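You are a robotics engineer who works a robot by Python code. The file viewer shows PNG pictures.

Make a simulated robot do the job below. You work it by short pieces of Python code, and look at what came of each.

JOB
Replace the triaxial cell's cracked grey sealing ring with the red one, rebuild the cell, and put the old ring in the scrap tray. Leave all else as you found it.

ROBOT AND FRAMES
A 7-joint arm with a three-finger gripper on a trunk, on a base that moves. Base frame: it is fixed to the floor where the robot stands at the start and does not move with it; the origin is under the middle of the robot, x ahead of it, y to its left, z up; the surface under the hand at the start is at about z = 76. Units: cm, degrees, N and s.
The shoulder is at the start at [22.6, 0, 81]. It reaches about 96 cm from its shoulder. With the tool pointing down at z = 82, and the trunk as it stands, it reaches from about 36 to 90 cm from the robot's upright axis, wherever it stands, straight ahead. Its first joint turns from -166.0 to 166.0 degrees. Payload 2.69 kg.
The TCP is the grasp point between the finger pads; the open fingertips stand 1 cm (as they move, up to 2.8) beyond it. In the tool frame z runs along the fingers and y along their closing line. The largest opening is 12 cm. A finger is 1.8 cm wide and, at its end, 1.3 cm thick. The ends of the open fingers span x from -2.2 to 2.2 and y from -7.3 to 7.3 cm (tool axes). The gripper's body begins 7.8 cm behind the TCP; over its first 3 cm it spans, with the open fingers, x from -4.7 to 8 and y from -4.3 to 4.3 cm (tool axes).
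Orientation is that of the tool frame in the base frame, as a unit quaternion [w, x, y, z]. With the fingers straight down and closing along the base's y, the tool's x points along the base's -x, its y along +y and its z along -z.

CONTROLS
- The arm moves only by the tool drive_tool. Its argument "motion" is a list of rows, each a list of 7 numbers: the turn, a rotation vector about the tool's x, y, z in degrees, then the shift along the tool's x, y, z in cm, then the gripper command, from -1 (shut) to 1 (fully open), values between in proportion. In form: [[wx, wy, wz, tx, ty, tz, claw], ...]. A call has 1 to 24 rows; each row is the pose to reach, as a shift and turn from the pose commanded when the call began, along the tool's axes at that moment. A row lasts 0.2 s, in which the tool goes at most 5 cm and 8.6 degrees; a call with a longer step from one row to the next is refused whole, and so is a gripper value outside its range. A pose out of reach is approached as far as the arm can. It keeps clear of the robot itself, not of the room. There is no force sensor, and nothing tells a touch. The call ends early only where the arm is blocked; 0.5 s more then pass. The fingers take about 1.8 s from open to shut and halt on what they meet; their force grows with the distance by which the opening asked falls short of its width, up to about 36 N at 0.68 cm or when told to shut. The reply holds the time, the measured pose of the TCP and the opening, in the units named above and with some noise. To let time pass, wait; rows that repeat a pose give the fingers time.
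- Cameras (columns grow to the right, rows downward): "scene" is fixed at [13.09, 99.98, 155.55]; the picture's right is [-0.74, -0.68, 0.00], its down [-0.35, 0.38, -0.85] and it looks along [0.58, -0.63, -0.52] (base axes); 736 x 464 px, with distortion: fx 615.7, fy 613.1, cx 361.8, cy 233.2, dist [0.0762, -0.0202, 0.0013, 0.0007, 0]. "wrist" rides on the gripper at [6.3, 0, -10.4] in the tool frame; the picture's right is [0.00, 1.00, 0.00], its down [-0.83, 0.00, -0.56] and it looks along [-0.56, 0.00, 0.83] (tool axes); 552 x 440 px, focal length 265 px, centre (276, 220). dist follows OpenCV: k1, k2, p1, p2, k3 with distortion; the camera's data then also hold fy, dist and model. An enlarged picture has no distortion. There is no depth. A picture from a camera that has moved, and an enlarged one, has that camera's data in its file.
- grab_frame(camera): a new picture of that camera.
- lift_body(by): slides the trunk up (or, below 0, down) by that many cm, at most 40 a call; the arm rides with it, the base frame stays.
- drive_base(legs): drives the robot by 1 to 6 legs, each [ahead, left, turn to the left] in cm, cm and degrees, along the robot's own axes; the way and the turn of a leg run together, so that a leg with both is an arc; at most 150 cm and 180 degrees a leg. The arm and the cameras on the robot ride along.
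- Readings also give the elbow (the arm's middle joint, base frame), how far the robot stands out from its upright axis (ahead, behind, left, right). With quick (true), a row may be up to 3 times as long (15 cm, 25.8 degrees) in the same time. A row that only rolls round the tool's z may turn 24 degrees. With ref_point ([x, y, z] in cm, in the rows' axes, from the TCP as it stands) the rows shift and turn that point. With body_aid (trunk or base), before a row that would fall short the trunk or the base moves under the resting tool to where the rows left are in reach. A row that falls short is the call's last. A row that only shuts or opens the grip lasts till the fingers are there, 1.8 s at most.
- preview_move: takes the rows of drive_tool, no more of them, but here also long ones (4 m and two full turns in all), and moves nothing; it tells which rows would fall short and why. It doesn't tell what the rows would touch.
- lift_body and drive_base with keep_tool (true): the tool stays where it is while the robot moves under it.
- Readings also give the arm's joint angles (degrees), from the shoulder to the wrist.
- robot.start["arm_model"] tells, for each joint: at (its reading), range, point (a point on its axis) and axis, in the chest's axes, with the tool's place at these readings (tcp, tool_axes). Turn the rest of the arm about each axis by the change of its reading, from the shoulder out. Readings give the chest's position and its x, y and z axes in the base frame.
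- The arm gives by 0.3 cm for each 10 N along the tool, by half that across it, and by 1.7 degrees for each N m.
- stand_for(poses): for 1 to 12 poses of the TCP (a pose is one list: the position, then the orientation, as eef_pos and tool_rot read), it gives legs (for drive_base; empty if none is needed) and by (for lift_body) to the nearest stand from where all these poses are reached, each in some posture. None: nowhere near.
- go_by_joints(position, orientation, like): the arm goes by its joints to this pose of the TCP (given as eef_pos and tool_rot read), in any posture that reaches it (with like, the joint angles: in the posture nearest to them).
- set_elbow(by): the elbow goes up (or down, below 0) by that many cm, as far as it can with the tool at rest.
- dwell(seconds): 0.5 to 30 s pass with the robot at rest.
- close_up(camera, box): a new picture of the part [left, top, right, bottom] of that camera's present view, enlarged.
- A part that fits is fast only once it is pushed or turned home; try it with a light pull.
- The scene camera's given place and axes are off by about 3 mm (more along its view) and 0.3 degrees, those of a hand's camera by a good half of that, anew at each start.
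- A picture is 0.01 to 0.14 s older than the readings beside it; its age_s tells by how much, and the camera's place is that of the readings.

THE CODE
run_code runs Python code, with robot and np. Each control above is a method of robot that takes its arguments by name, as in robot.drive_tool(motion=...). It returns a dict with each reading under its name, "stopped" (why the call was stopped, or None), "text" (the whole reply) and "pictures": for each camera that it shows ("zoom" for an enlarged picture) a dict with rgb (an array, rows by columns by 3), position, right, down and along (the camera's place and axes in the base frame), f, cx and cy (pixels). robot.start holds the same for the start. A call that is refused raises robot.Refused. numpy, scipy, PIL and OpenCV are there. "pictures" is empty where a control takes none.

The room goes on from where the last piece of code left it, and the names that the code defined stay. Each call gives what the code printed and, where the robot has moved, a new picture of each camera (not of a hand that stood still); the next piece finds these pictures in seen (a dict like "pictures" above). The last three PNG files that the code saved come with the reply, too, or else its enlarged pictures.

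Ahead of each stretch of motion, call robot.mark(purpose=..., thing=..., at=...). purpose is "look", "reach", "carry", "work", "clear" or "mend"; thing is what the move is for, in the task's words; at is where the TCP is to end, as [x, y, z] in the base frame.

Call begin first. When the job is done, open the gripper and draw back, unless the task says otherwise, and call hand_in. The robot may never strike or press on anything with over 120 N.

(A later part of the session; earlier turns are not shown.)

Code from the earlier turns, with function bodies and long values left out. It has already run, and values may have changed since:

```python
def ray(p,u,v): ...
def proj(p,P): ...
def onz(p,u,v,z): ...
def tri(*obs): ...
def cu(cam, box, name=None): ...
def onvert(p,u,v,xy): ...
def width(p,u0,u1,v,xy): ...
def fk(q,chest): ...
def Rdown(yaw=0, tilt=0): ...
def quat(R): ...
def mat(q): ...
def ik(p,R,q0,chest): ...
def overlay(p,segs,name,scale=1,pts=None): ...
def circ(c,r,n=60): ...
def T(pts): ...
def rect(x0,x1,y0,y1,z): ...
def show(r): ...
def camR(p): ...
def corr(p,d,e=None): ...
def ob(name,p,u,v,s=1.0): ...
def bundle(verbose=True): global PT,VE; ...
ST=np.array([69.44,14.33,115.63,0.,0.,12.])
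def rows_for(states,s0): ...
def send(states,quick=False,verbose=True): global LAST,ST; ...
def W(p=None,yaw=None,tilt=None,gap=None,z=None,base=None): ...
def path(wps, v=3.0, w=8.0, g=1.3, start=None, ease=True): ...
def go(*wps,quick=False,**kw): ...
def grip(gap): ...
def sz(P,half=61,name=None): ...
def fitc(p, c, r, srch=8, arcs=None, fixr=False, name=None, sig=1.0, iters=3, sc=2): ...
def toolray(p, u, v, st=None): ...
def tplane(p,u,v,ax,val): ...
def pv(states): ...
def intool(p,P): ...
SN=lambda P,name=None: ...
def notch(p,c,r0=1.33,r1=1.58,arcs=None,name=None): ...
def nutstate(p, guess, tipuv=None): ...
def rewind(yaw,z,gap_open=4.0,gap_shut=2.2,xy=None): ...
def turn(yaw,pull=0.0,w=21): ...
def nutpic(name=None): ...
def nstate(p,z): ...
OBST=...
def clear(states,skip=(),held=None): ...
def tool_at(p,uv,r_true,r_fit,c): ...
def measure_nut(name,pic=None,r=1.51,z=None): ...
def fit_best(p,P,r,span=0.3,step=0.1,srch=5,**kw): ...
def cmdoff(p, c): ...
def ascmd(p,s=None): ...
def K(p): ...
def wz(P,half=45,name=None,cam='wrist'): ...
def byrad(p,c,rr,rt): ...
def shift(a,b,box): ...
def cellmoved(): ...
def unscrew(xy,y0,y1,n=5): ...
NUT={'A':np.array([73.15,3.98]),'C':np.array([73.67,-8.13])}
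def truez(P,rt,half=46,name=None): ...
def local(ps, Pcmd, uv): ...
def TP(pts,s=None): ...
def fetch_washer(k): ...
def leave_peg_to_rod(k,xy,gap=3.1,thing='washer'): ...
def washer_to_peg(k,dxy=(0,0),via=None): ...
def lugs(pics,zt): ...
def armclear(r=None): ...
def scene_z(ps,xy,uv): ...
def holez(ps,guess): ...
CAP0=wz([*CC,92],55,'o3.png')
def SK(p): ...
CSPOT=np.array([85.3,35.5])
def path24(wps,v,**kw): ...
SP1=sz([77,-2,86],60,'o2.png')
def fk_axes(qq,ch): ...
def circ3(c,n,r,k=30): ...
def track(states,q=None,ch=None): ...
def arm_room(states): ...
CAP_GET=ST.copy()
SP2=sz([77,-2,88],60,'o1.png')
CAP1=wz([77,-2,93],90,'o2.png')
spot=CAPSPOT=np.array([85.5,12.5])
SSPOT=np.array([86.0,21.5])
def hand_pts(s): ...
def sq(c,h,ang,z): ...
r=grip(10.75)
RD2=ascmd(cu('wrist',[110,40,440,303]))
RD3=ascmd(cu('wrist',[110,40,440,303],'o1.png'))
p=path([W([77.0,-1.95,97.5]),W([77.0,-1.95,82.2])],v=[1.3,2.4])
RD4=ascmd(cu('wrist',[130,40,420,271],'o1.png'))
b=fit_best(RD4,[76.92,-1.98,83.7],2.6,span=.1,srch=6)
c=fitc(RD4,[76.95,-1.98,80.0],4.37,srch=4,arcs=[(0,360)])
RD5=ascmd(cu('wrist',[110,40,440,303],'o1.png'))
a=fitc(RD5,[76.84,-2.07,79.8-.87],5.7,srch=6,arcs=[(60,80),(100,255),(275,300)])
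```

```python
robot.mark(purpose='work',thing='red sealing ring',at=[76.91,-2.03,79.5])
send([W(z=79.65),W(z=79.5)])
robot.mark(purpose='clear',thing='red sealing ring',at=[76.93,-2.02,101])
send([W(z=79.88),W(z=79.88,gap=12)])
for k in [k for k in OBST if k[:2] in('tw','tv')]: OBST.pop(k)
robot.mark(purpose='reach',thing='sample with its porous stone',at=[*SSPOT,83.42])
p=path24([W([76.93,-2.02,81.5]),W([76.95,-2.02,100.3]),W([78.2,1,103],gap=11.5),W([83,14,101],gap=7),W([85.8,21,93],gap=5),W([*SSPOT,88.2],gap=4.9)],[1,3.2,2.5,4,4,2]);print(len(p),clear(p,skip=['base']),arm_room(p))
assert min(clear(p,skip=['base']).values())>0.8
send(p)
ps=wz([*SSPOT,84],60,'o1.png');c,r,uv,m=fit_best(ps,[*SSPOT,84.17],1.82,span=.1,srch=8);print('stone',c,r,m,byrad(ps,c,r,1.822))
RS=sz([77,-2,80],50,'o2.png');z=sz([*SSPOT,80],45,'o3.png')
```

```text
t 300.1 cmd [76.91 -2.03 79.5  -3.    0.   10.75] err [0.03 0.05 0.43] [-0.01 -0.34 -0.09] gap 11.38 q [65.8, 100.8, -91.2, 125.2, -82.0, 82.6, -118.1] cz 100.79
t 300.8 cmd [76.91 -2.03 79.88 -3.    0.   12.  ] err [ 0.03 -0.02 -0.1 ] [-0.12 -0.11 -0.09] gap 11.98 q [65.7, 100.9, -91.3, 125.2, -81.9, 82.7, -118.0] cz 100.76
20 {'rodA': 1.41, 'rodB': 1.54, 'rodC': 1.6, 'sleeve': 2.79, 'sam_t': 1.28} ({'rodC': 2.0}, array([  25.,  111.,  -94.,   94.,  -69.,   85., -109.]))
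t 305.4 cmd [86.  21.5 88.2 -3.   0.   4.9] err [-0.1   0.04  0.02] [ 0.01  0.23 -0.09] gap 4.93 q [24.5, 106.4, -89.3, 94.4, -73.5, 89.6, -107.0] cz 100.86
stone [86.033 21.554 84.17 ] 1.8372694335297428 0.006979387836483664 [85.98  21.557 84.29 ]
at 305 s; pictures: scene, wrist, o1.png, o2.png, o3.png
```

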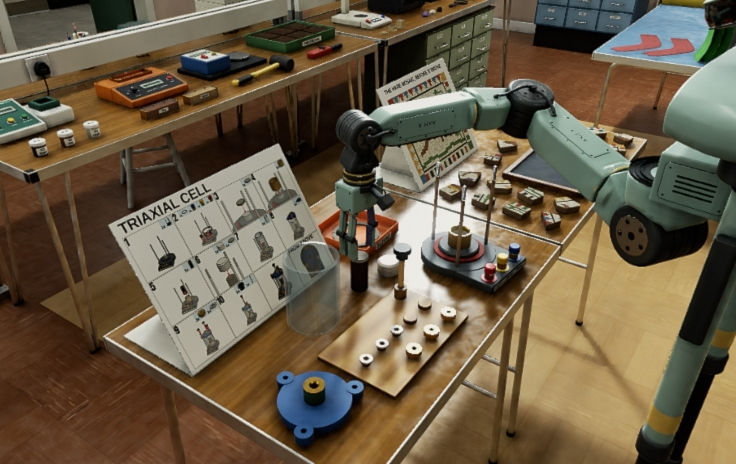

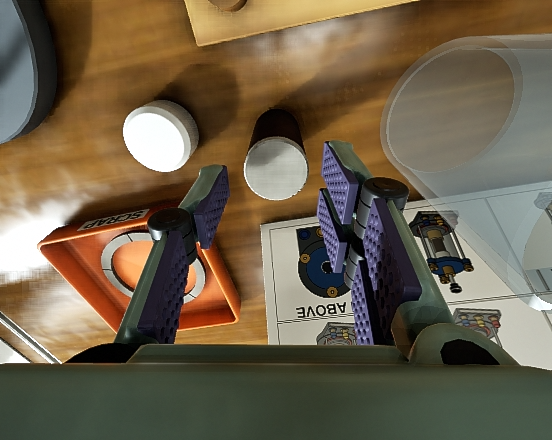

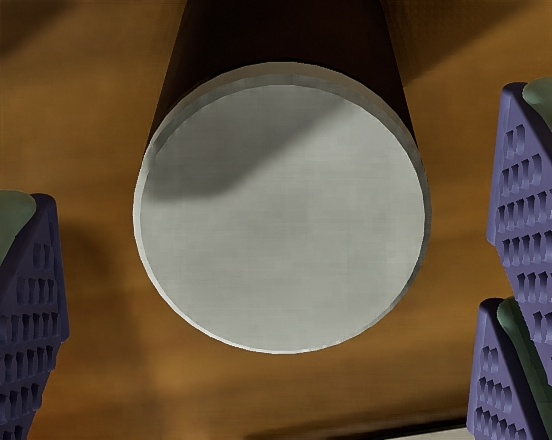

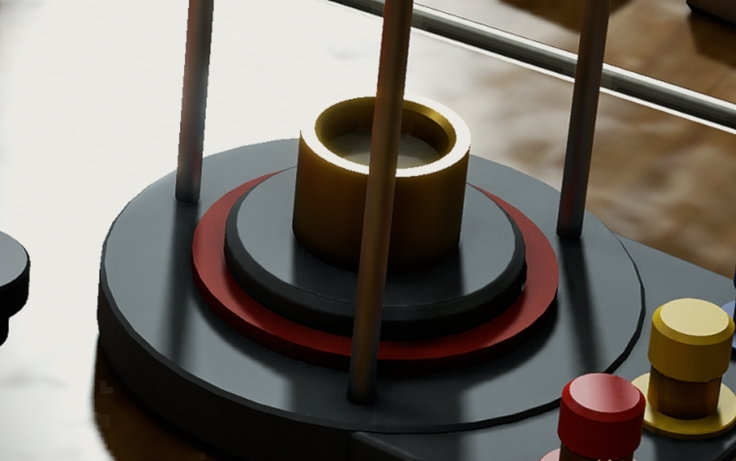

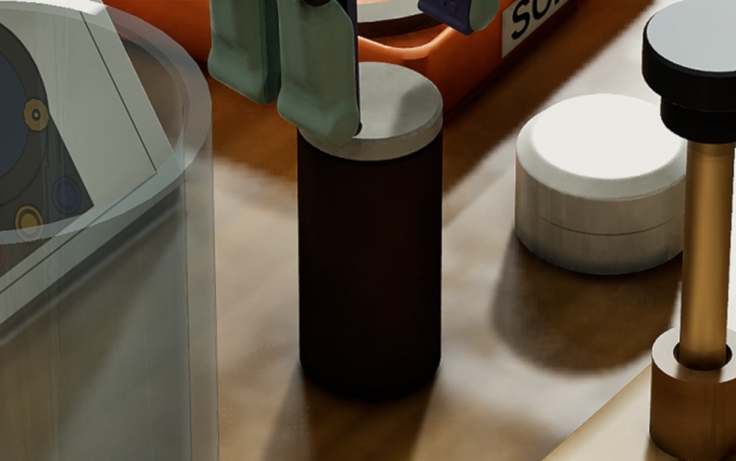

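```python
go(W([86.03,21.57,83.42],gap=4.6),v=1.5);r=grip(3.45);assert 3.6<r['finger_gap']<3.85
OBST.pop('sam_t')
robot.mark(purpose='carry',thing='sample with its porous stone',at=[76.95,-2.02,90.1])
p=path24([W(z=84.4),W(z=87),W([85.3,18.5,92.5]),W([80.8,6,96.5]),W([77.5,-.9,95.5]),W([76.95,-2.02,93.2]),W([76.95,-2.02,92.1])],[.6,1.8,2.5,3,2.6,1.4,.8]);print(len(p),clear(p,held=(1.95,-.8,7.5)),arm_room(p))
send(p)
SM4=wz([77,-2,86],70,'o1.png');z=sz([77,-2,85],45,'o2.png');q=SK(z)
zb_=92.1-7.48
a=fitc(SM4,[76.95,-2.02,zb_],1.88,srch=8,arcs=[(125,235)],fixr=True);print('foot',a[:2])
b=fit_best(SM4,[76.9,-2.0,83.68],2.6,span=.1,srch=6,arcs=[(85,275)]);print('sleeve',b[:2],b[3],byrad(SM4,b[0],b[1],2.6))
ps=wz([77,-2,92.5],70);print('stone',fit_best(ps,[76.95,-2.02,92.1+.75],1.82,span=.1,srch=8)[:2])
```

```text
t 306.9 cmd [86.03 21.57 83.42 -3.    0.    4.6 ] err [-0.02  0.05 -0.04] [ 0.01  0.23 -0.09] gap 4.6 q [24.2, 102.9, -93.0, 95.8, -77.2, 86.0, -106.0] cz 100.86
t 307.4 cmd [86.03 21.57 83.42 -3.    0.    3.45] err [-0.04  0.   -0.04] [-0.11  0.12 -0.21] gap 3.73 q [24.2, 103.0, -92.9, 95.8, -77.2, 86.0, -106.0] cz 100.86
18 {'piston': 2.0, 'rodA': 2.05, 'rodB': 2.44, 'rodC': 2.33, 'sleeve': 0.9, 'cap_t': 3.85} ({'rodC': 4.6}, array([  66.,  105.,  -75.,  120.,  -69.,   95., -120.]))
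t 311.3 cmd [76.95 -2.02 92.1  -3.    0.    3.45] err [-0.17  0.01  0.03] [ 0.    0.11 -0.09] gap 3.73 q [66.1, 105.1, -74.8, 120.1, -69.2, 95.0, -120.0] cz 101.01
foot (array([76.852, -2.024, 84.62 ]), np.float64(1.8800074937344713))
sleeve (array([76.909, -2.02 , 83.68 ]), np.float64(2.5874604096160603)) 0.0038412329610153506 [76.94  -2.022 83.589]
stone (array([76.861, -2.01 , 92.85 ]), np.float64(1.8196395707704025))
at 311 s; pictures: scene, wrist, o1.png, o2.png
```

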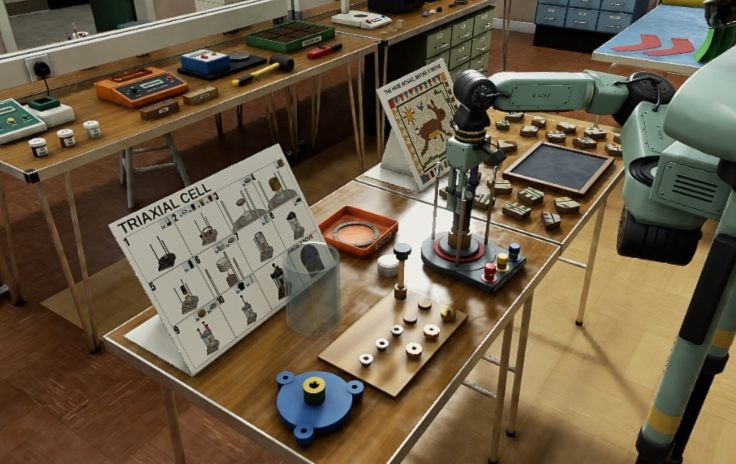

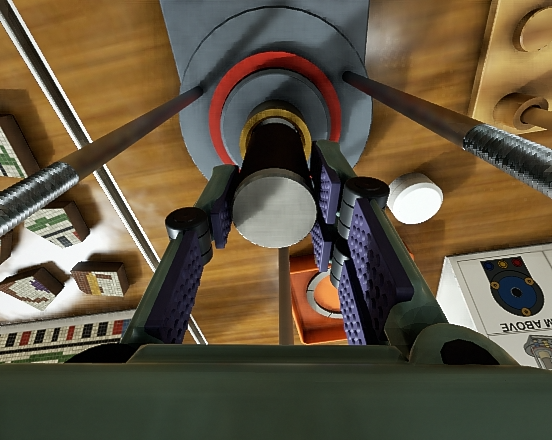

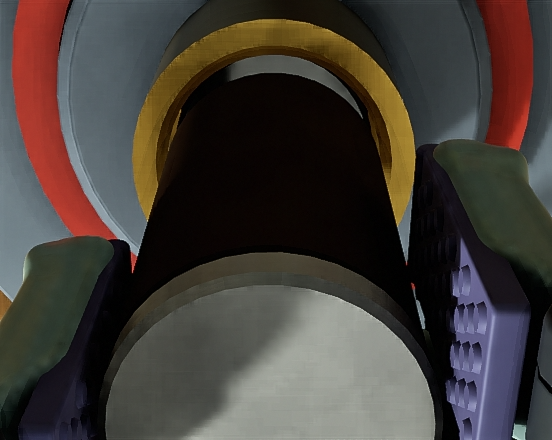

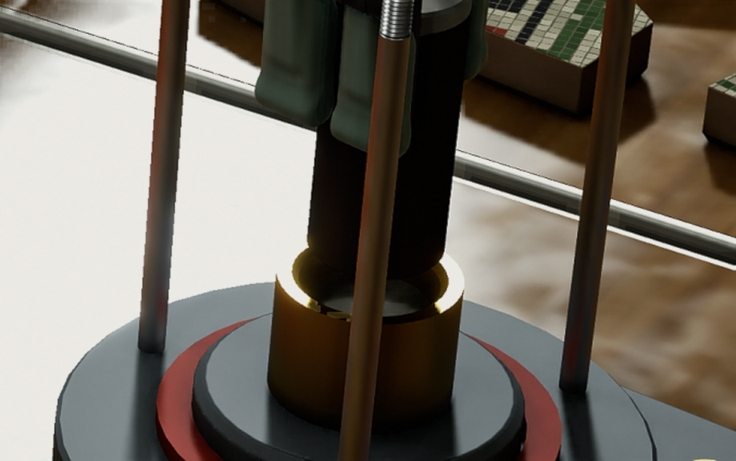

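```python
go(W([77.02,-2.02,91.6]),W([77.02,-2.02,90.03]),v=[.45,.5])
z=sz([77,-2,88],60,'o1.png');ps=wz([77,-2,90.5],70,'o2.png');print('stone',fit_best(ps,[76.95,-2.02,90.03+.75],1.82,span=.1,srch=8)[:2])
print(shift(SP2,z,(395,140,445,230)))
```

```text
t 312.8 cmd [77.02 -2.02 90.03 -3.    0.    3.45] err [0.01 0.11 0.11] [ 0.    0.11 -0.09] gap 3.73 q [66.0, 103.8, -77.1, 121.2, -71.5, 93.5, -119.6] cz 101.02
stone (array([76.932, -2.011, 90.78 ]), np.float64(1.8194142600555223))
(array([-6.75, 17.72], dtype=float32), 0.419)
at 313 s; pictures: scene, wrist, o1.png, o2.png
```

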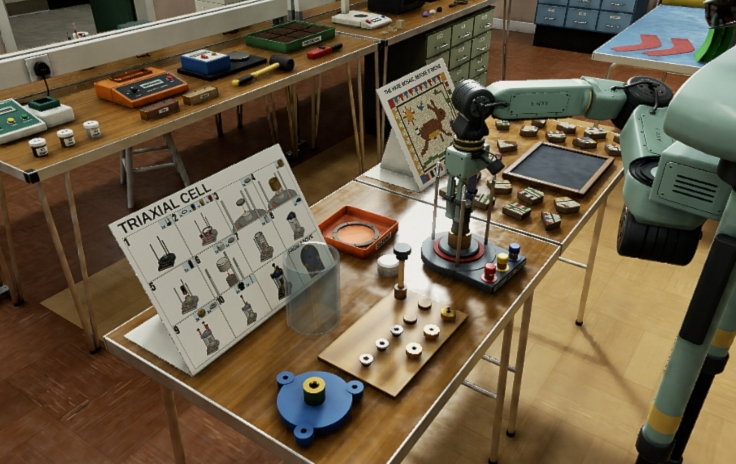

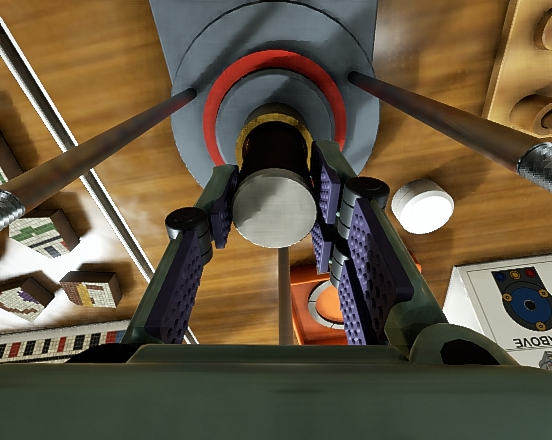

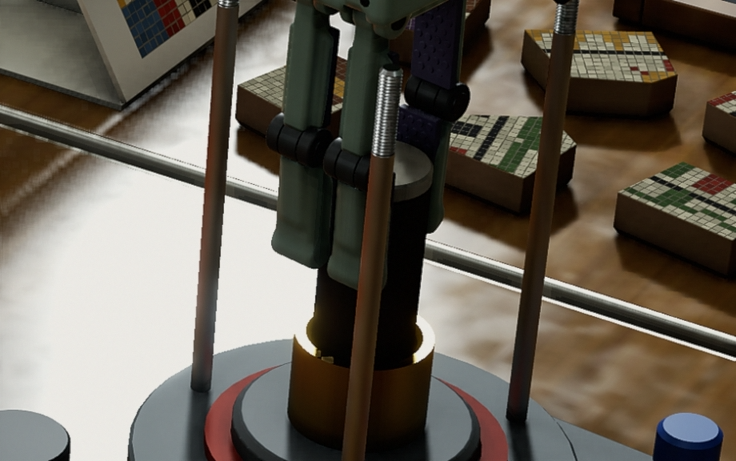

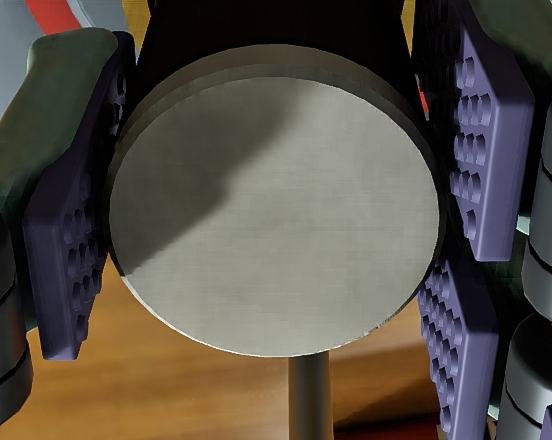

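```python
robot.mark(purpose='clear',thing='sample with its porous stone',at=[77.02,-2.02,95.5])
grip(4.8);OBST['spec']=(76.95,-2.0,1.95,78,90.85)
robot.mark(purpose='reach',thing='top cap of the specimen',at=[*CAPSPOT,79.3])
p=path24([W(z=94.3),W([78,-.3,96.3]),W([82.5,7.3,95.5]),W([85.2,12,90],gap=6),W([*CAPSPOT,83.2],gap=6.1)],[1.8,1.8,3,3.5,2.5]);print(len(p),clear(p[3:]),arm_room(p))
assert min(clear(p[3:]).values())>0.8
send(p)
pc=wz([*CAPSPOT,78.8],70,'o1.png');c,r,uv,m=fit_best(pc,[*CAPSPOT,78.95],2.2,span=.1,srch=8);print('cap',c,r,m)
z=sz([77,-2,88],60,'o2.png');print('stone vs before',shift(SP2,z,(320,172,445,230)))
```

```text
t 313.6 cmd [77.02 -2.02 90.03 -3.    0.    4.8 ] err [ 0.06  0.   -0.01] [ 0.    0.11 -0.09] gap 4.79 q [66.0, 103.7, -77.2, 121.2, -71.6, 93.5, -119.6] cz 101.01
14 {'piston': 2.86, 'rodA': 1.88, 'rodB': 2.38, 'rodC': 2.85, 'cap_t': 1.55, 'spec': 1.74} ({}, array([  38.,  102.,  -91.,  104.,  -78.,   86., -112.]))
t 317.0 cmd [85.5 12.5 83.2 -3.   0.   6.1] err [ 0.06 -0.04  0.1 ] [ 0.    0.11 -0.09] gap 6.1 q [38.0, 102.9, -91.3, 104.0, -77.7, 85.5, -111.5] cz 100.73
cap [85.381 12.388 78.95 ] 2.191670166309258 0.010282866720658923
stone vs before (array([-2.06,  2.48], dtype=float32), 0.856)
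at 317 s; pictures: scene, wrist, o1.png, o2.png
```

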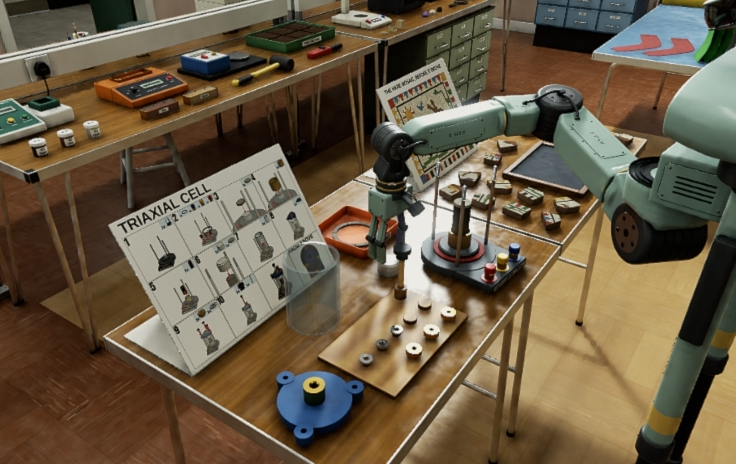

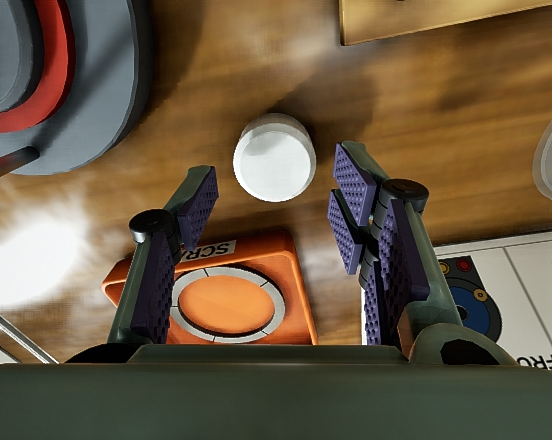

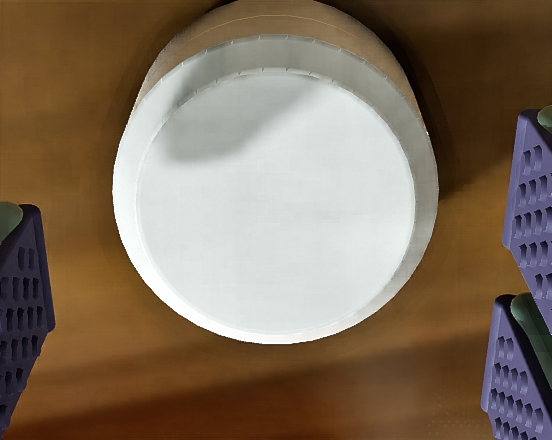

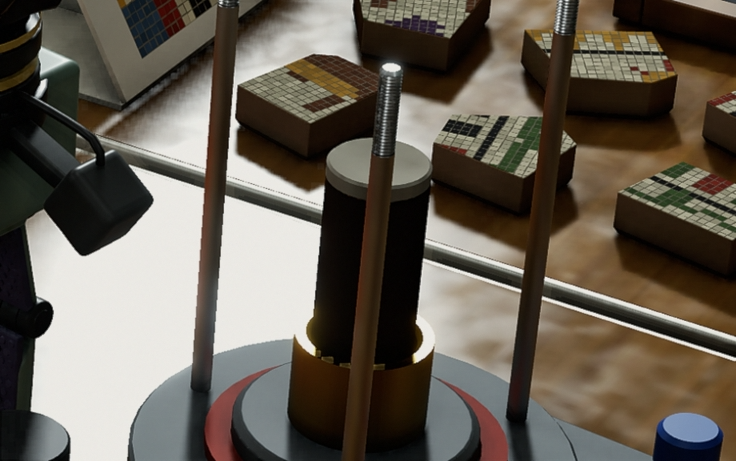

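```python
go(W([85.40,12.40,79.33],gap=5.8),v=1.4);r=grip(4.4);assert 4.8<r['finger_gap']<5.05
OBST.pop('cap_t')
robot.mark(purpose='carry',thing='top cap of the specimen',at=[77.0,-2.0,92.85])
p=path24([W(z=81),W([85.2,12,90]),W([82.3,7.1,97.5]),W([78,-.3,98.6]),W([77.02,-2.0,97.6])],[1,3.5,3.5,2.6,1.1]);print(len(p),clear(p,held=(2.5,.3,3.4)),arm_room(p))
assert min(clear(p,held=(2.5,.3,3.4)).values())>0.8
send(p)
pc=wz([77,-2,94],90,'o1.png');a=fit_best(pc,[77.0,-2.02,97.6-.37],2.2,span=.1,srch=8);print('cap',a[:2],a[3])
ps=wz([75.8,-2,90.8],46,'o2.png')
z=sz([77,-2,92],45,'o3.png')
```

```text
t 318.4 cmd [85.4  12.4  79.33 -3.    0.    5.8 ] err [-0.01 -0.13  0.05] [ 0.23  0.11 -0.21] gap 5.81 q [37.9, 100.2, -94.8, 105.1, -81.2, 82.6, -110.6] cz 100.73
t 319.6 cmd [85.4  12.4  79.33 -3.    0.    4.4 ] err [-0.01 -0.14  0.07] [ 0.23  0.11 -0.21] gap 4.92 q [37.9, 100.2, -94.8, 105.1, -81.2, 82.6, -110.7] cz 100.73
14 {'piston': 2.39, 'rodA': 2.11, 'rodB': 2.78, 'rodC': 2.62, 'spec': 3.35} ({'rodB': 3.3, 'rodC': 3.3}, array([  66.,  109.,  -69.,  115.,  -63.,   99., -122.]))
t 322.7 cmd [77.02 -2.   97.6  -3.    0.    4.4 ] err [0.03 0.07 0.06] [ 0.    0.11 -0.21] gap 4.92 q [65.5, 108.7, -69.3, 115.5, -63.9, 99.5, -121.2] cz 100.99
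cap (array([76.955, -2.105, 97.23 ]), np.float64(2.189341971178457)) 0.012024266234231584
at 323 s; pictures: scene, wrist, o1.png, o2.png, o3.png
```

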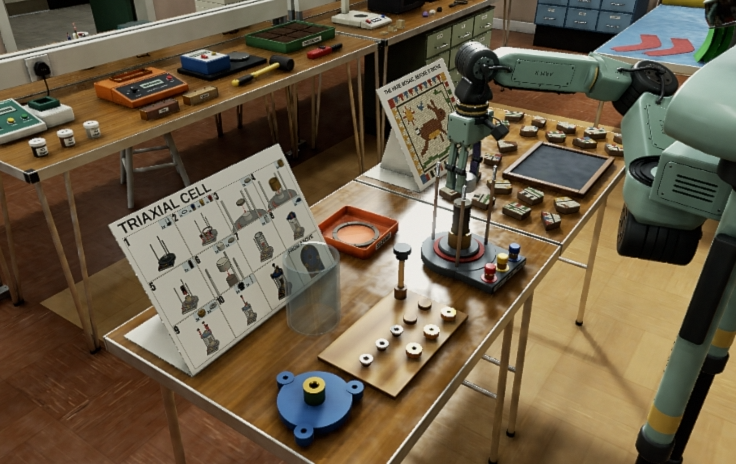

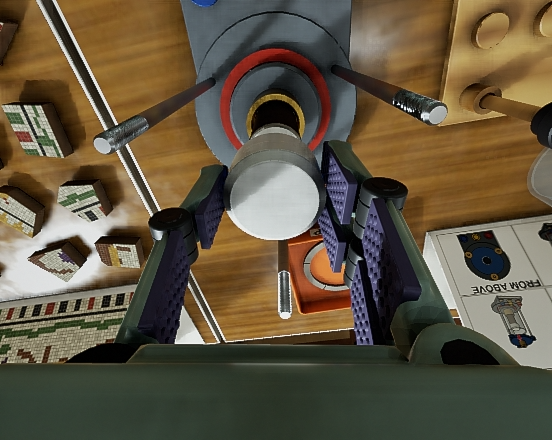

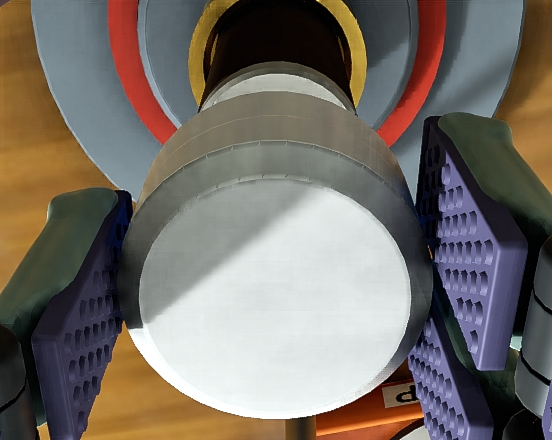

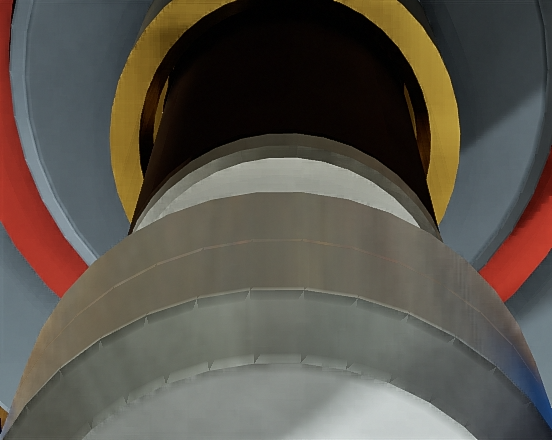

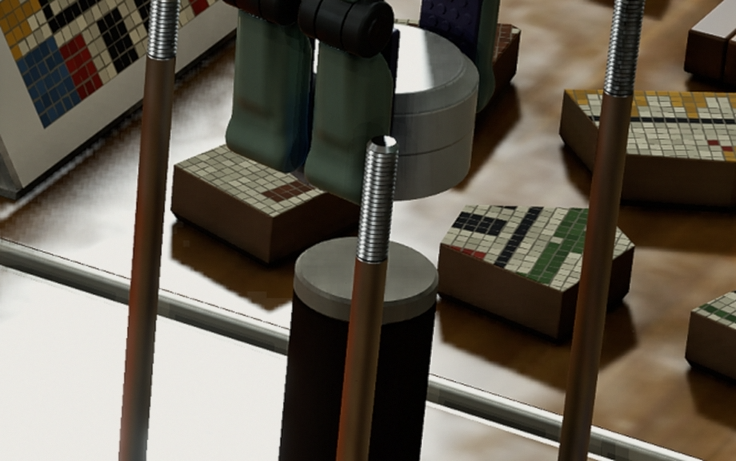

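```python
for zz in (90.75,90.85):
    a=fitc(ps,[76.95,-2.0,zz],1.82,srch=7,arcs=[(130,225)],fixr=True);print('stone',a[:2],a[3])
b=fitc(ps,[76.96,-2.08,97.6-3.37],2.5,srch=8,arcs=[(110,245)],fixr=True);print('cap rim',b[:2],b[3])
b2=fitc(pc,[76.96,-2.08,97.6-.7],2.5,srch=5,arcs=[(-80,80),(110,245)]);print('cap shoulder',b2[:2],b2[3],byrad(pc,b2[0],b2[1],2.5))
overlay(ps,[circ(a[0],a[1]),(circ(b[0],b[1]),(255,0,0))],'o1.png',2)
for k in 'ACB':
    pr=wz([*NUT[k],97.6],46);c2,r2,uv,m=fit_best(pr,[*NUT[k],98.19],.3);print(k,c2,r2,m)
q=SK(z);print('scene stone',fitc(q,[76.95,-2,90.78],1.84,srch=5)[:2])
```

```text
stone (array([76.997, -1.981, 90.75 ]), np.float64(1.8200003784205747)) 0.0023279004147791493
stone (array([76.972, -1.98 , 90.85 ]), np.float64(1.8199986309490601)) 0.001690589897012984
cap rim (array([76.934, -2.079, 94.23 ]), np.float64(2.4999995775567103)) 0.010151886057347514
cap shoulder (array([76.96 , -1.997, 96.9  ]), np.float64(2.4615281345371036)) 0.004325566358821753 [77.058 -2.003 96.727]
A [73.109  3.948 98.19 ] 0.2997106006125716 0.001486638373919158
C [73.634 -8.293 98.19 ] 0.3003337945383603 0.0015882663463875346
B [84.025 -1.72  98.19 ] 0.30371460150487817 0.002494130249834803
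scene stone (array([77.068, -2.063, 90.78 ]), np.float64(1.803741526775296))
at 323 s; pictures: o1.png
```

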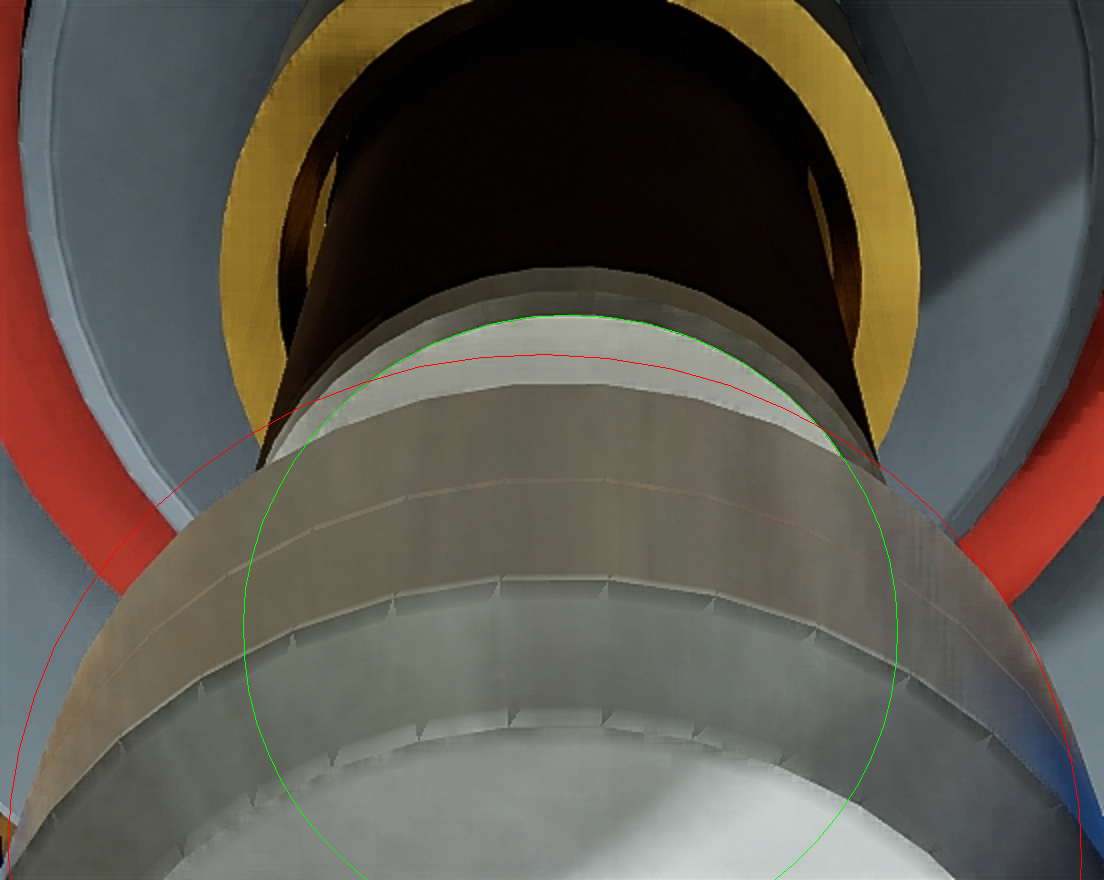

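```python
def capfit(p,s):
    out=[]
    a=fitc(p,[s[0],s[1],s[2]-.72],2.47,srch=7,iters=4,arcs=[(-80,80),(110,245)]);out.append((a[0]-s[:3],round(a[1],3),round(a[3],4)))
    a=fitc(p,[s[0],s[1],s[2]-3.3],2.47,srch=9,iters=4,arcs=[(135,225)],fixr=True);out.append((a[0]-s[:3],round(a[1],3),round(a[3],4)))
    return out
print('then',capfit(CAP1,W(z=96.0,base=CAP_GET)));print('now',capfit(pc,ST),capfit(ps,ST)[1])
```

```text
then [(array([-0.099, -0.008, -0.72 ]), np.float64(2.499), np.float64(0.0046)), (array([-0.106, -0.   , -3.3  ]), np.float64(2.47), np.float64(0.0047))]
now [(array([-0.048,  0.003, -0.72 ]), np.float64(2.466), np.float64(0.0043)), (array([-0.017, -0.002, -3.3  ]), np.float64(2.47), np.float64(0.004))] (array([-0.012,  0.001, -3.3  ]), np.float64(2.47), np.float64(0.002))
at 323 s; pictures: none, as the robot has not moved
```

```python
go(W([77.02,-1.98,94.9]),W([77.02,-1.98,92.8]),v=[1.2,.5])
z=sz([77,-2,86],60,'o1.png');pc=wz([77,-2,92],90,'o2.png');print(capfit(pc,ST))
print('cap vs before',shift(SP1,z,(405,110,455,185)))
```

```text
t 324.4 cmd [77.02 -1.98 92.8  -3.    0.    4.4 ] err [-0.06  0.07  0.26] [ 0.    0.11 -0.21] gap 4.92 q [65.7, 105.4, -73.9, 119.2, -68.6, 96.1, -120.0] cz 101.0
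[(array([-0.051,  0.004, -0.72 ]), np.float64(2.466), np.float64(0.0044)), (array([-0.019, -0.002, -3.3  ]), np.float64(2.47), np.float64(0.004))]
cap vs before (array([-3.47, -1.86], dtype=float32), 0.983)
at 324 s; pictures: scene, wrist, o1.png, o2.png
```

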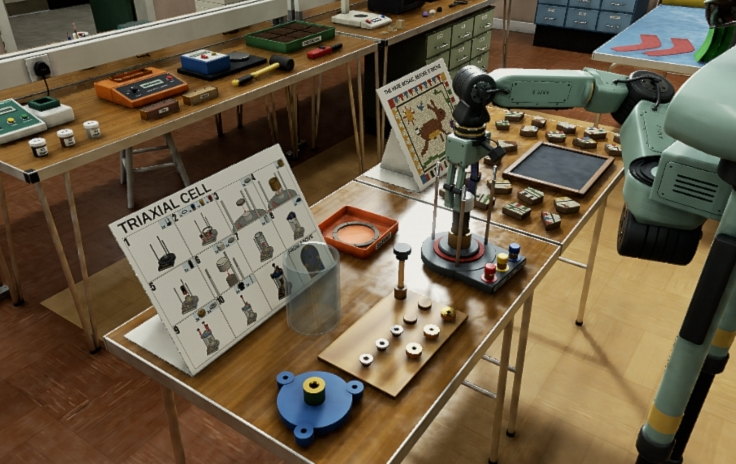

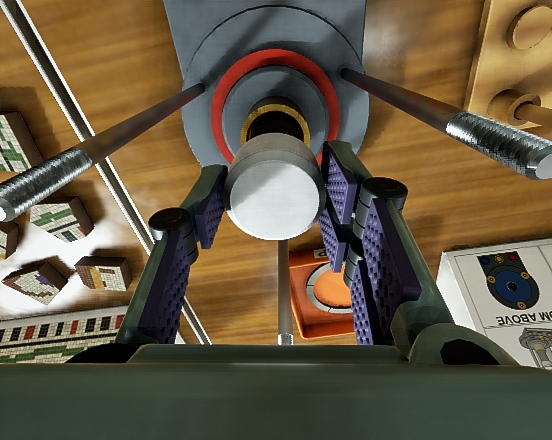

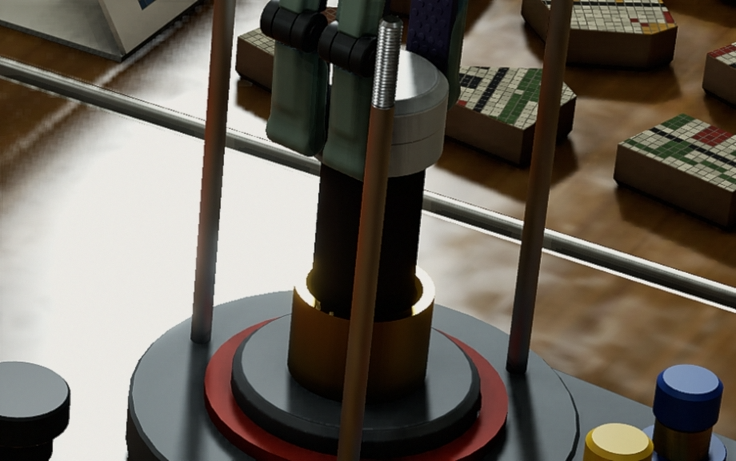

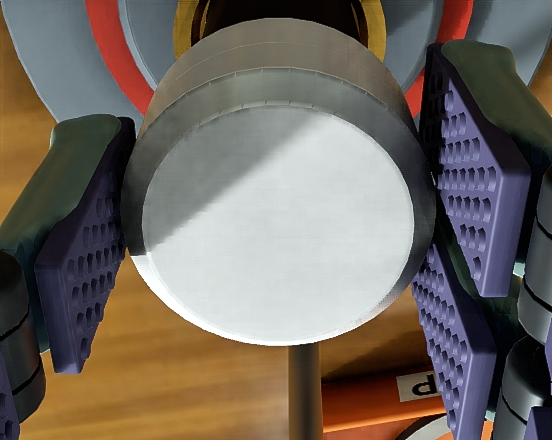

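```python
robot.mark(purpose='clear',thing='top cap of the specimen',at=[77.02,-1.98,98])
send([W(z=92.9),W(z=92.9,gap=6.1)]);OBST['spec']=(77.0,-2.0,2.55,78,92.5)
robot.mark(purpose='reach',thing='clear cylinder',at=[*CSPOT,88.85])
p=path24([W(z=100.3),W([78,1.5,103.2],gap=7),W([82,17,102],gap=10.5),W([85,32.5,98],gap=12),W([*CSPOT,94.5],gap=12)],[2.5,2.5,4.2,4.2,2.2]);print(len(p),clear(p[2:]),arm_room(p))
assert min(clear(p[2:]).values())>0.8
send(p)
z=sz([77,-2,86],60,'o1.png');print('cap vs before',shift(SP1,z,(405,110,455,185)),'sample foot',shift(SP1,z,(305,240,350,300)),'sleeve',shift(SP1,z,(280,320,345,400)))
CY3=wz([*CSPOT,90],130,'o2.png');a=fitc(CY3,[*CSPOT,91.0],5.4,srch=6);print(a,byrad(CY3,a[0],a[1],5.4))
```

```text
t 325.3 cmd [77.02 -1.98 92.9  -3.    0.    6.1 ] err [0.06 0.04 0.03] [ 0.    0.11 -0.21] gap 6.11 q [65.7, 105.3, -74.0, 119.3, -68.7, 96.0, -120.0] cz 100.99
17 {'rodA': 2.01, 'rodC': 2.54, 'cyl_t': 2.54, 'spec': 3.27} ({}, array([   2.,  113.,  -93.,   74.,  -67.,   93., -105.]))
t 329.2 cmd [85.3 35.5 94.5 -3.   0.  12. ] err [-0.15 -0.08  0.14] [ 0.12  0.11 -0.32] gap 11.9 q [2.0, 110.3, -89.9, 73.6, -70.3, 95.6, -104.1] cz 100.85
cap vs before (array([-2.47, -1.66], dtype=float32), 0.986) sample foot (array([-1.29, -0.64], dtype=float32), 0.979) sleeve (array([ 0.02, -0.15], dtype=float32), 0.999)
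(array([85.347, 35.54 , 91.   ]), np.float64(5.35864665431732), array([277.285, 236.488]), np.float64(0.006705183652935709)) [85.396 35.537 90.893]
at 329 s; pictures: scene, wrist, o1.png, o2.png
```

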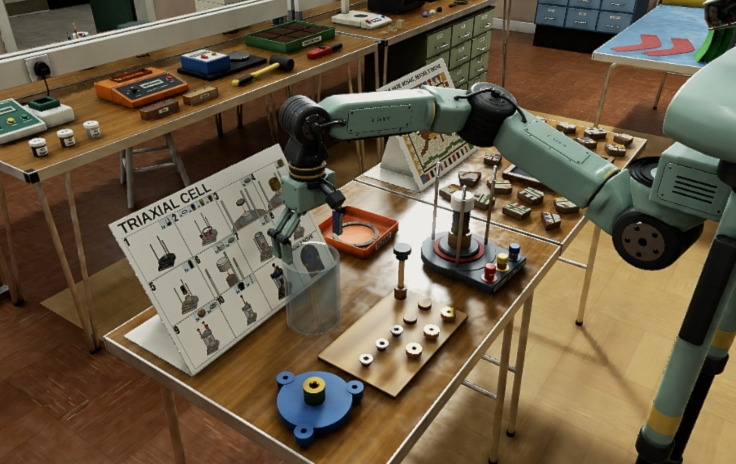

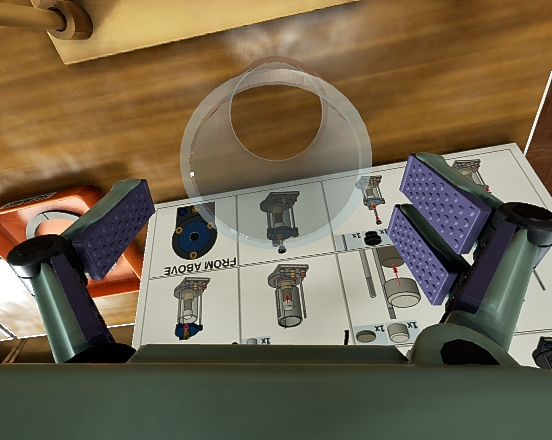

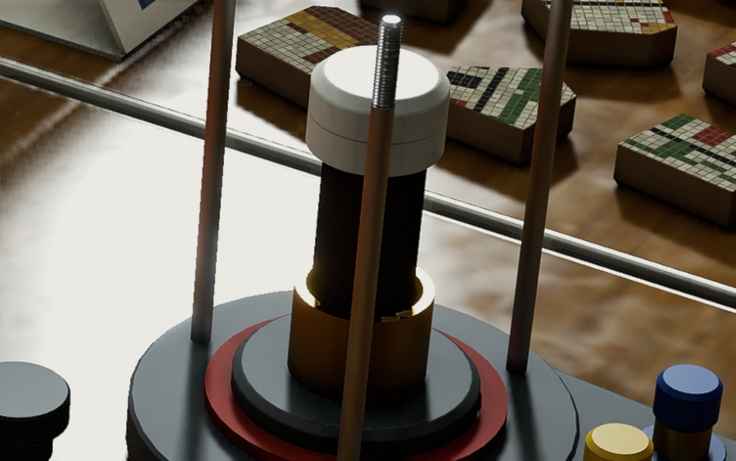

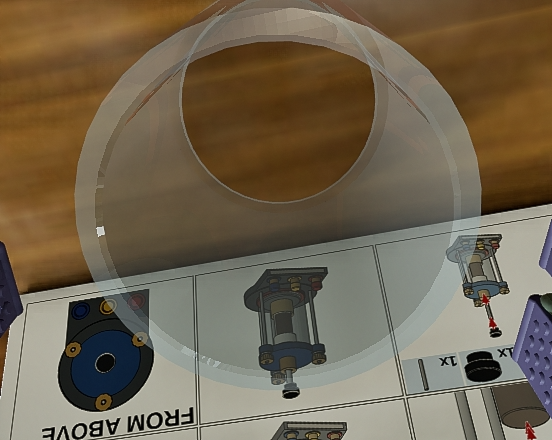

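```python
go(W([85.39,35.54,88.8]),v=1.7);r=grip(10.15);assert 10.55<r['finger_gap']<10.85
CY4=wz([85.39,35.54,89],200);a=fitc(CY4,[85.39,35.54,90.93],5.4,srch=6,arcs=[(-45,45),(110,250)]);print('rim',a[:2],a[3],byrad(CY4,a[0],a[1],5.4))
CY5=wz([85.39,35.54,76],75,'o1.png');b=fitc(CY5,[85.39,35.54,76.1],4.7,srch=8,arcs=[(-110,110)]);print('foot',b[:2],b[3],byrad(CY5,b[0],b[1],4.7))
OBST.pop('cyl_t')
p=path24([W(z=90),W(z=97),W([83.5,25,107.5]),W([79.5,10,113]),W([77.1,-1.3,113.3]),W([76.93,-2.0,112.2])],[.8,2.8,3.5,4,3.5,1.2]);print(len(p),clear(p,held=(5.4,-2.2,13)),arm_room(p))
```

```text
t 330.6 cmd [85.39 35.54 88.8  -3.    0.   12.  ] err [-0.04 -0.12 -0.05] [ 0.12  0.11 -0.32] gap 11.9 q [2.9, 106.2, -92.7, 77.2, -73.5, 90.9, -102.6] cz 100.85
t 331.6 cmd [85.39 35.54 88.8  -3.    0.   10.15] err [-0.04 -0.12 -0.03] [ 0.23  0.11 -0.32] gap 10.76 q [2.9, 106.2, -92.7, 77.2, -73.5, 90.9, -102.6] cz 100.85
rim (array([85.32, 35.51, 90.93]), np.float64(5.399881812576683)) 0.008942631578843674 [85.32 35.51 90.93]
foot (array([85.349, 35.473, 76.1  ]), np.float64(4.717367406401266)) 0.005843784704853583 [85.326 35.474 76.185]
19 {'rodA': 1.75, 'rodB': 1.5, 'rodC': 1.57} ({}, array([  61.,  118.,  -58.,   98.,  -55.,  114., -125.]))
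at 332 s; pictures: scene, wrist, o1.png
```

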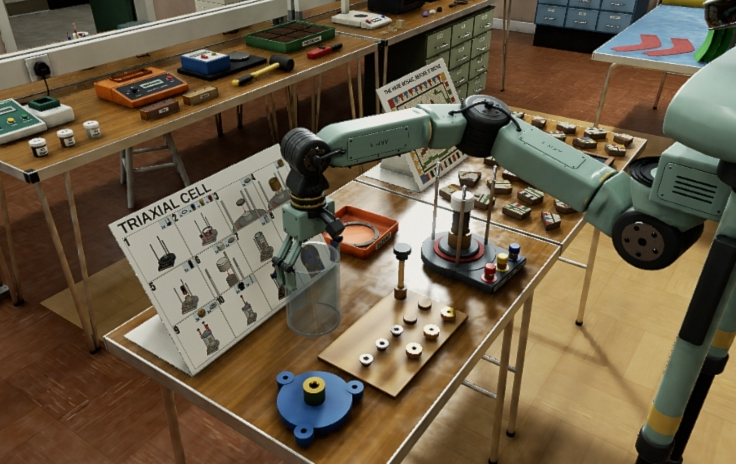

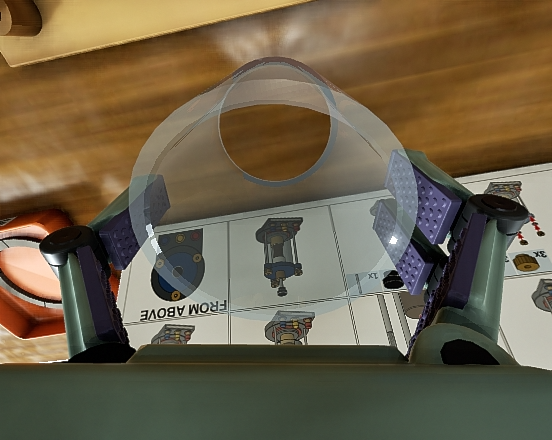

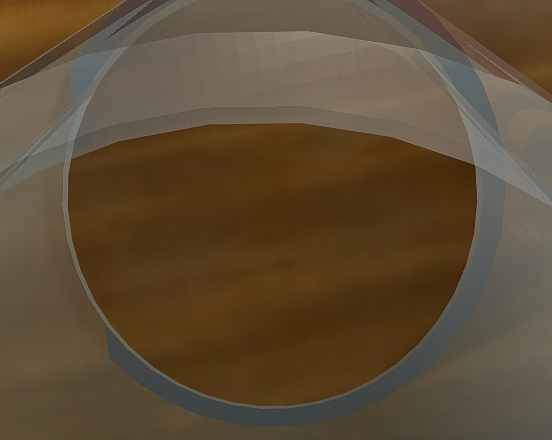

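```python
robot.mark(purpose='carry',thing='clear cylinder',at=[76.98,-1.96,91.8])
p=path24([W(z=90),W(z=97),W([83.5,25,107.5]),W([79.5,10,113]),W([77.15,-1.3,113.3]),W([76.99,-1.95,112.2])],[.8,2.8,3.5,4,3.5,1.2])
send(p)
CY6=wz([77,-2,99],95,'o1.png');b=fitc(CY6,[76.93,-2.0,112.2-12.62],4.7,srch=8,arcs=[(-110,110)]);print('foot',b[:2],b[3])
for k in 'AC':
    pr=wz([*NUT[k],97.6],46);c2,r2,uv,m=fit_best(pr,[*NUT[k],98.19],.3);print(k,c2,r2,m)
z=sz([77,-2,99],60,'o2.png')
```

```text
t 335.8 cmd [ 76.99  -1.95 112.2   -3.     0.    10.15] err [ 0.11  0.07 -0.06] [ 0.12  0.11 -0.21] gap 10.76 q [60.4, 116.6, -57.1, 97.9, -55.6, 114.8, -123.5] cz 100.97
foot (array([76.927, -2.015, 99.58 ]), np.float64(4.699019552494018)) 0.006823834071829182
A [73.115  3.938 98.19 ] 0.30089094225761465 0.0003550307684691556
C [73.671 -8.23  98.19 ] 0.2995257039568389 0.00020071150552908312
at 336 s; pictures: scene, wrist, o1.png, o2.png
```

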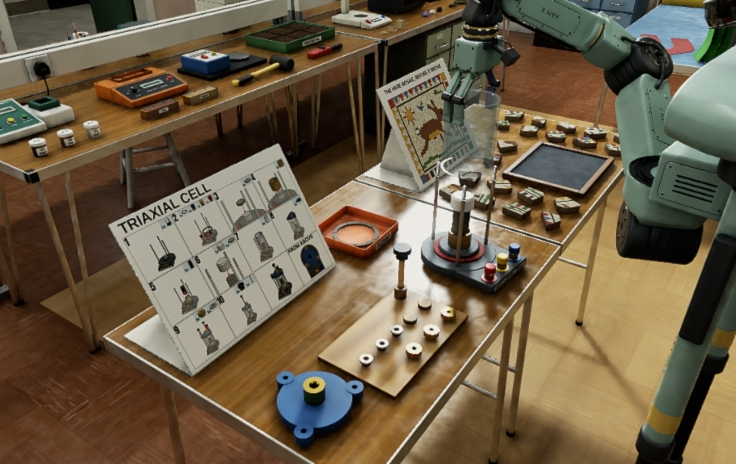

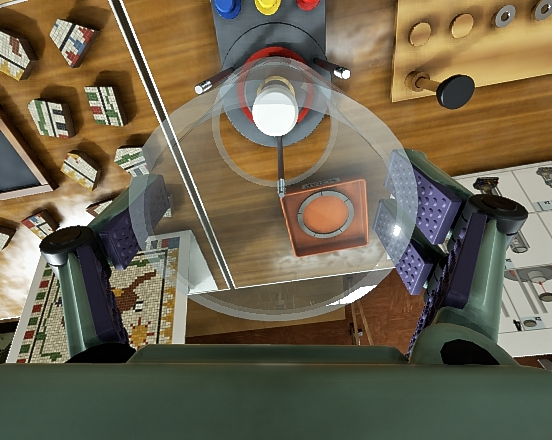

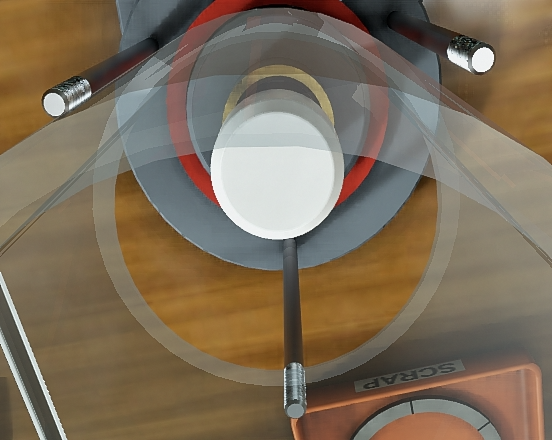

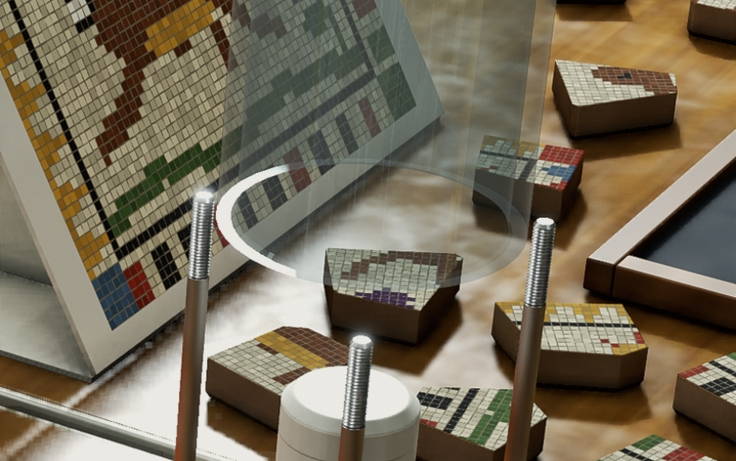

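```python
go(W([76.98,-1.94,109]),W([76.98,-1.94,93.7]),v=[1.3,2.4])
CY7=wz([77,-2,79.5],85,'o1.png')
a=fitc(CY7,[76.92,-2.0,79.05],5.7,srch=6,arcs=[(40,320)]);print('ring',a[:2],a[3],byrad(CY7,a[0],a[1],5.7))
b=fit_best(CY7,[76.92,-2.0,83.66],2.6,span=.1,srch=5,arcs=[(115,245)],fixr=True);print('sleeve',b[:2],b[3])
pc=wz([77,-2,92],70,'o3.png');c=fitc(pc,[77.05,-2.0,92.14],2.47,srch=8,iters=4,arcs=[(-80,80),(110,245)]);print('cap shoulder',c[:2],byrad(pc,c[0],c[1],2.47))
c=fitc(CAP0,[77.0,-2.04,92.14],2.47,srch=8,iters=4,arcs=[(-80,80),(110,245)]);print('cap shoulder at first',c[:2],byrad(CAP0,c[0],c[1],2.47))
z=sz([77,-2,80.5],50,'o2.png')
```

```text
t 338.3 cmd [76.98 -1.94 93.7  -3.    0.   10.15] err [ 0.   -0.09 -0.09] [ 0.12  0.11 -0.32] gap 10.76 q [64.8, 102.7, -71.2, 118.9, -69.4, 99.7, -118.7] cz 100.91
ring (array([76.958, -2.074, 79.05 ]), np.float64(5.709733956779107)) 0.006908750448223255 [76.948 -2.073 79.093]
sleeve (array([76.972, -2.015, 83.66 ]), np.float64(2.6000071805092033)) 0.004412470211817787
cap shoulder (array([77.146, -2.017, 92.14 ]), np.float64(2.518872057332559)) [77.021 -2.007 92.372]
cap shoulder at first (array([76.874, -2.014, 92.14 ]), np.float64(2.489543550073456)) [76.826 -2.011 92.287]
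at 338 s; pictures: scene, wrist, o1.png, o3.png, o2.png
```

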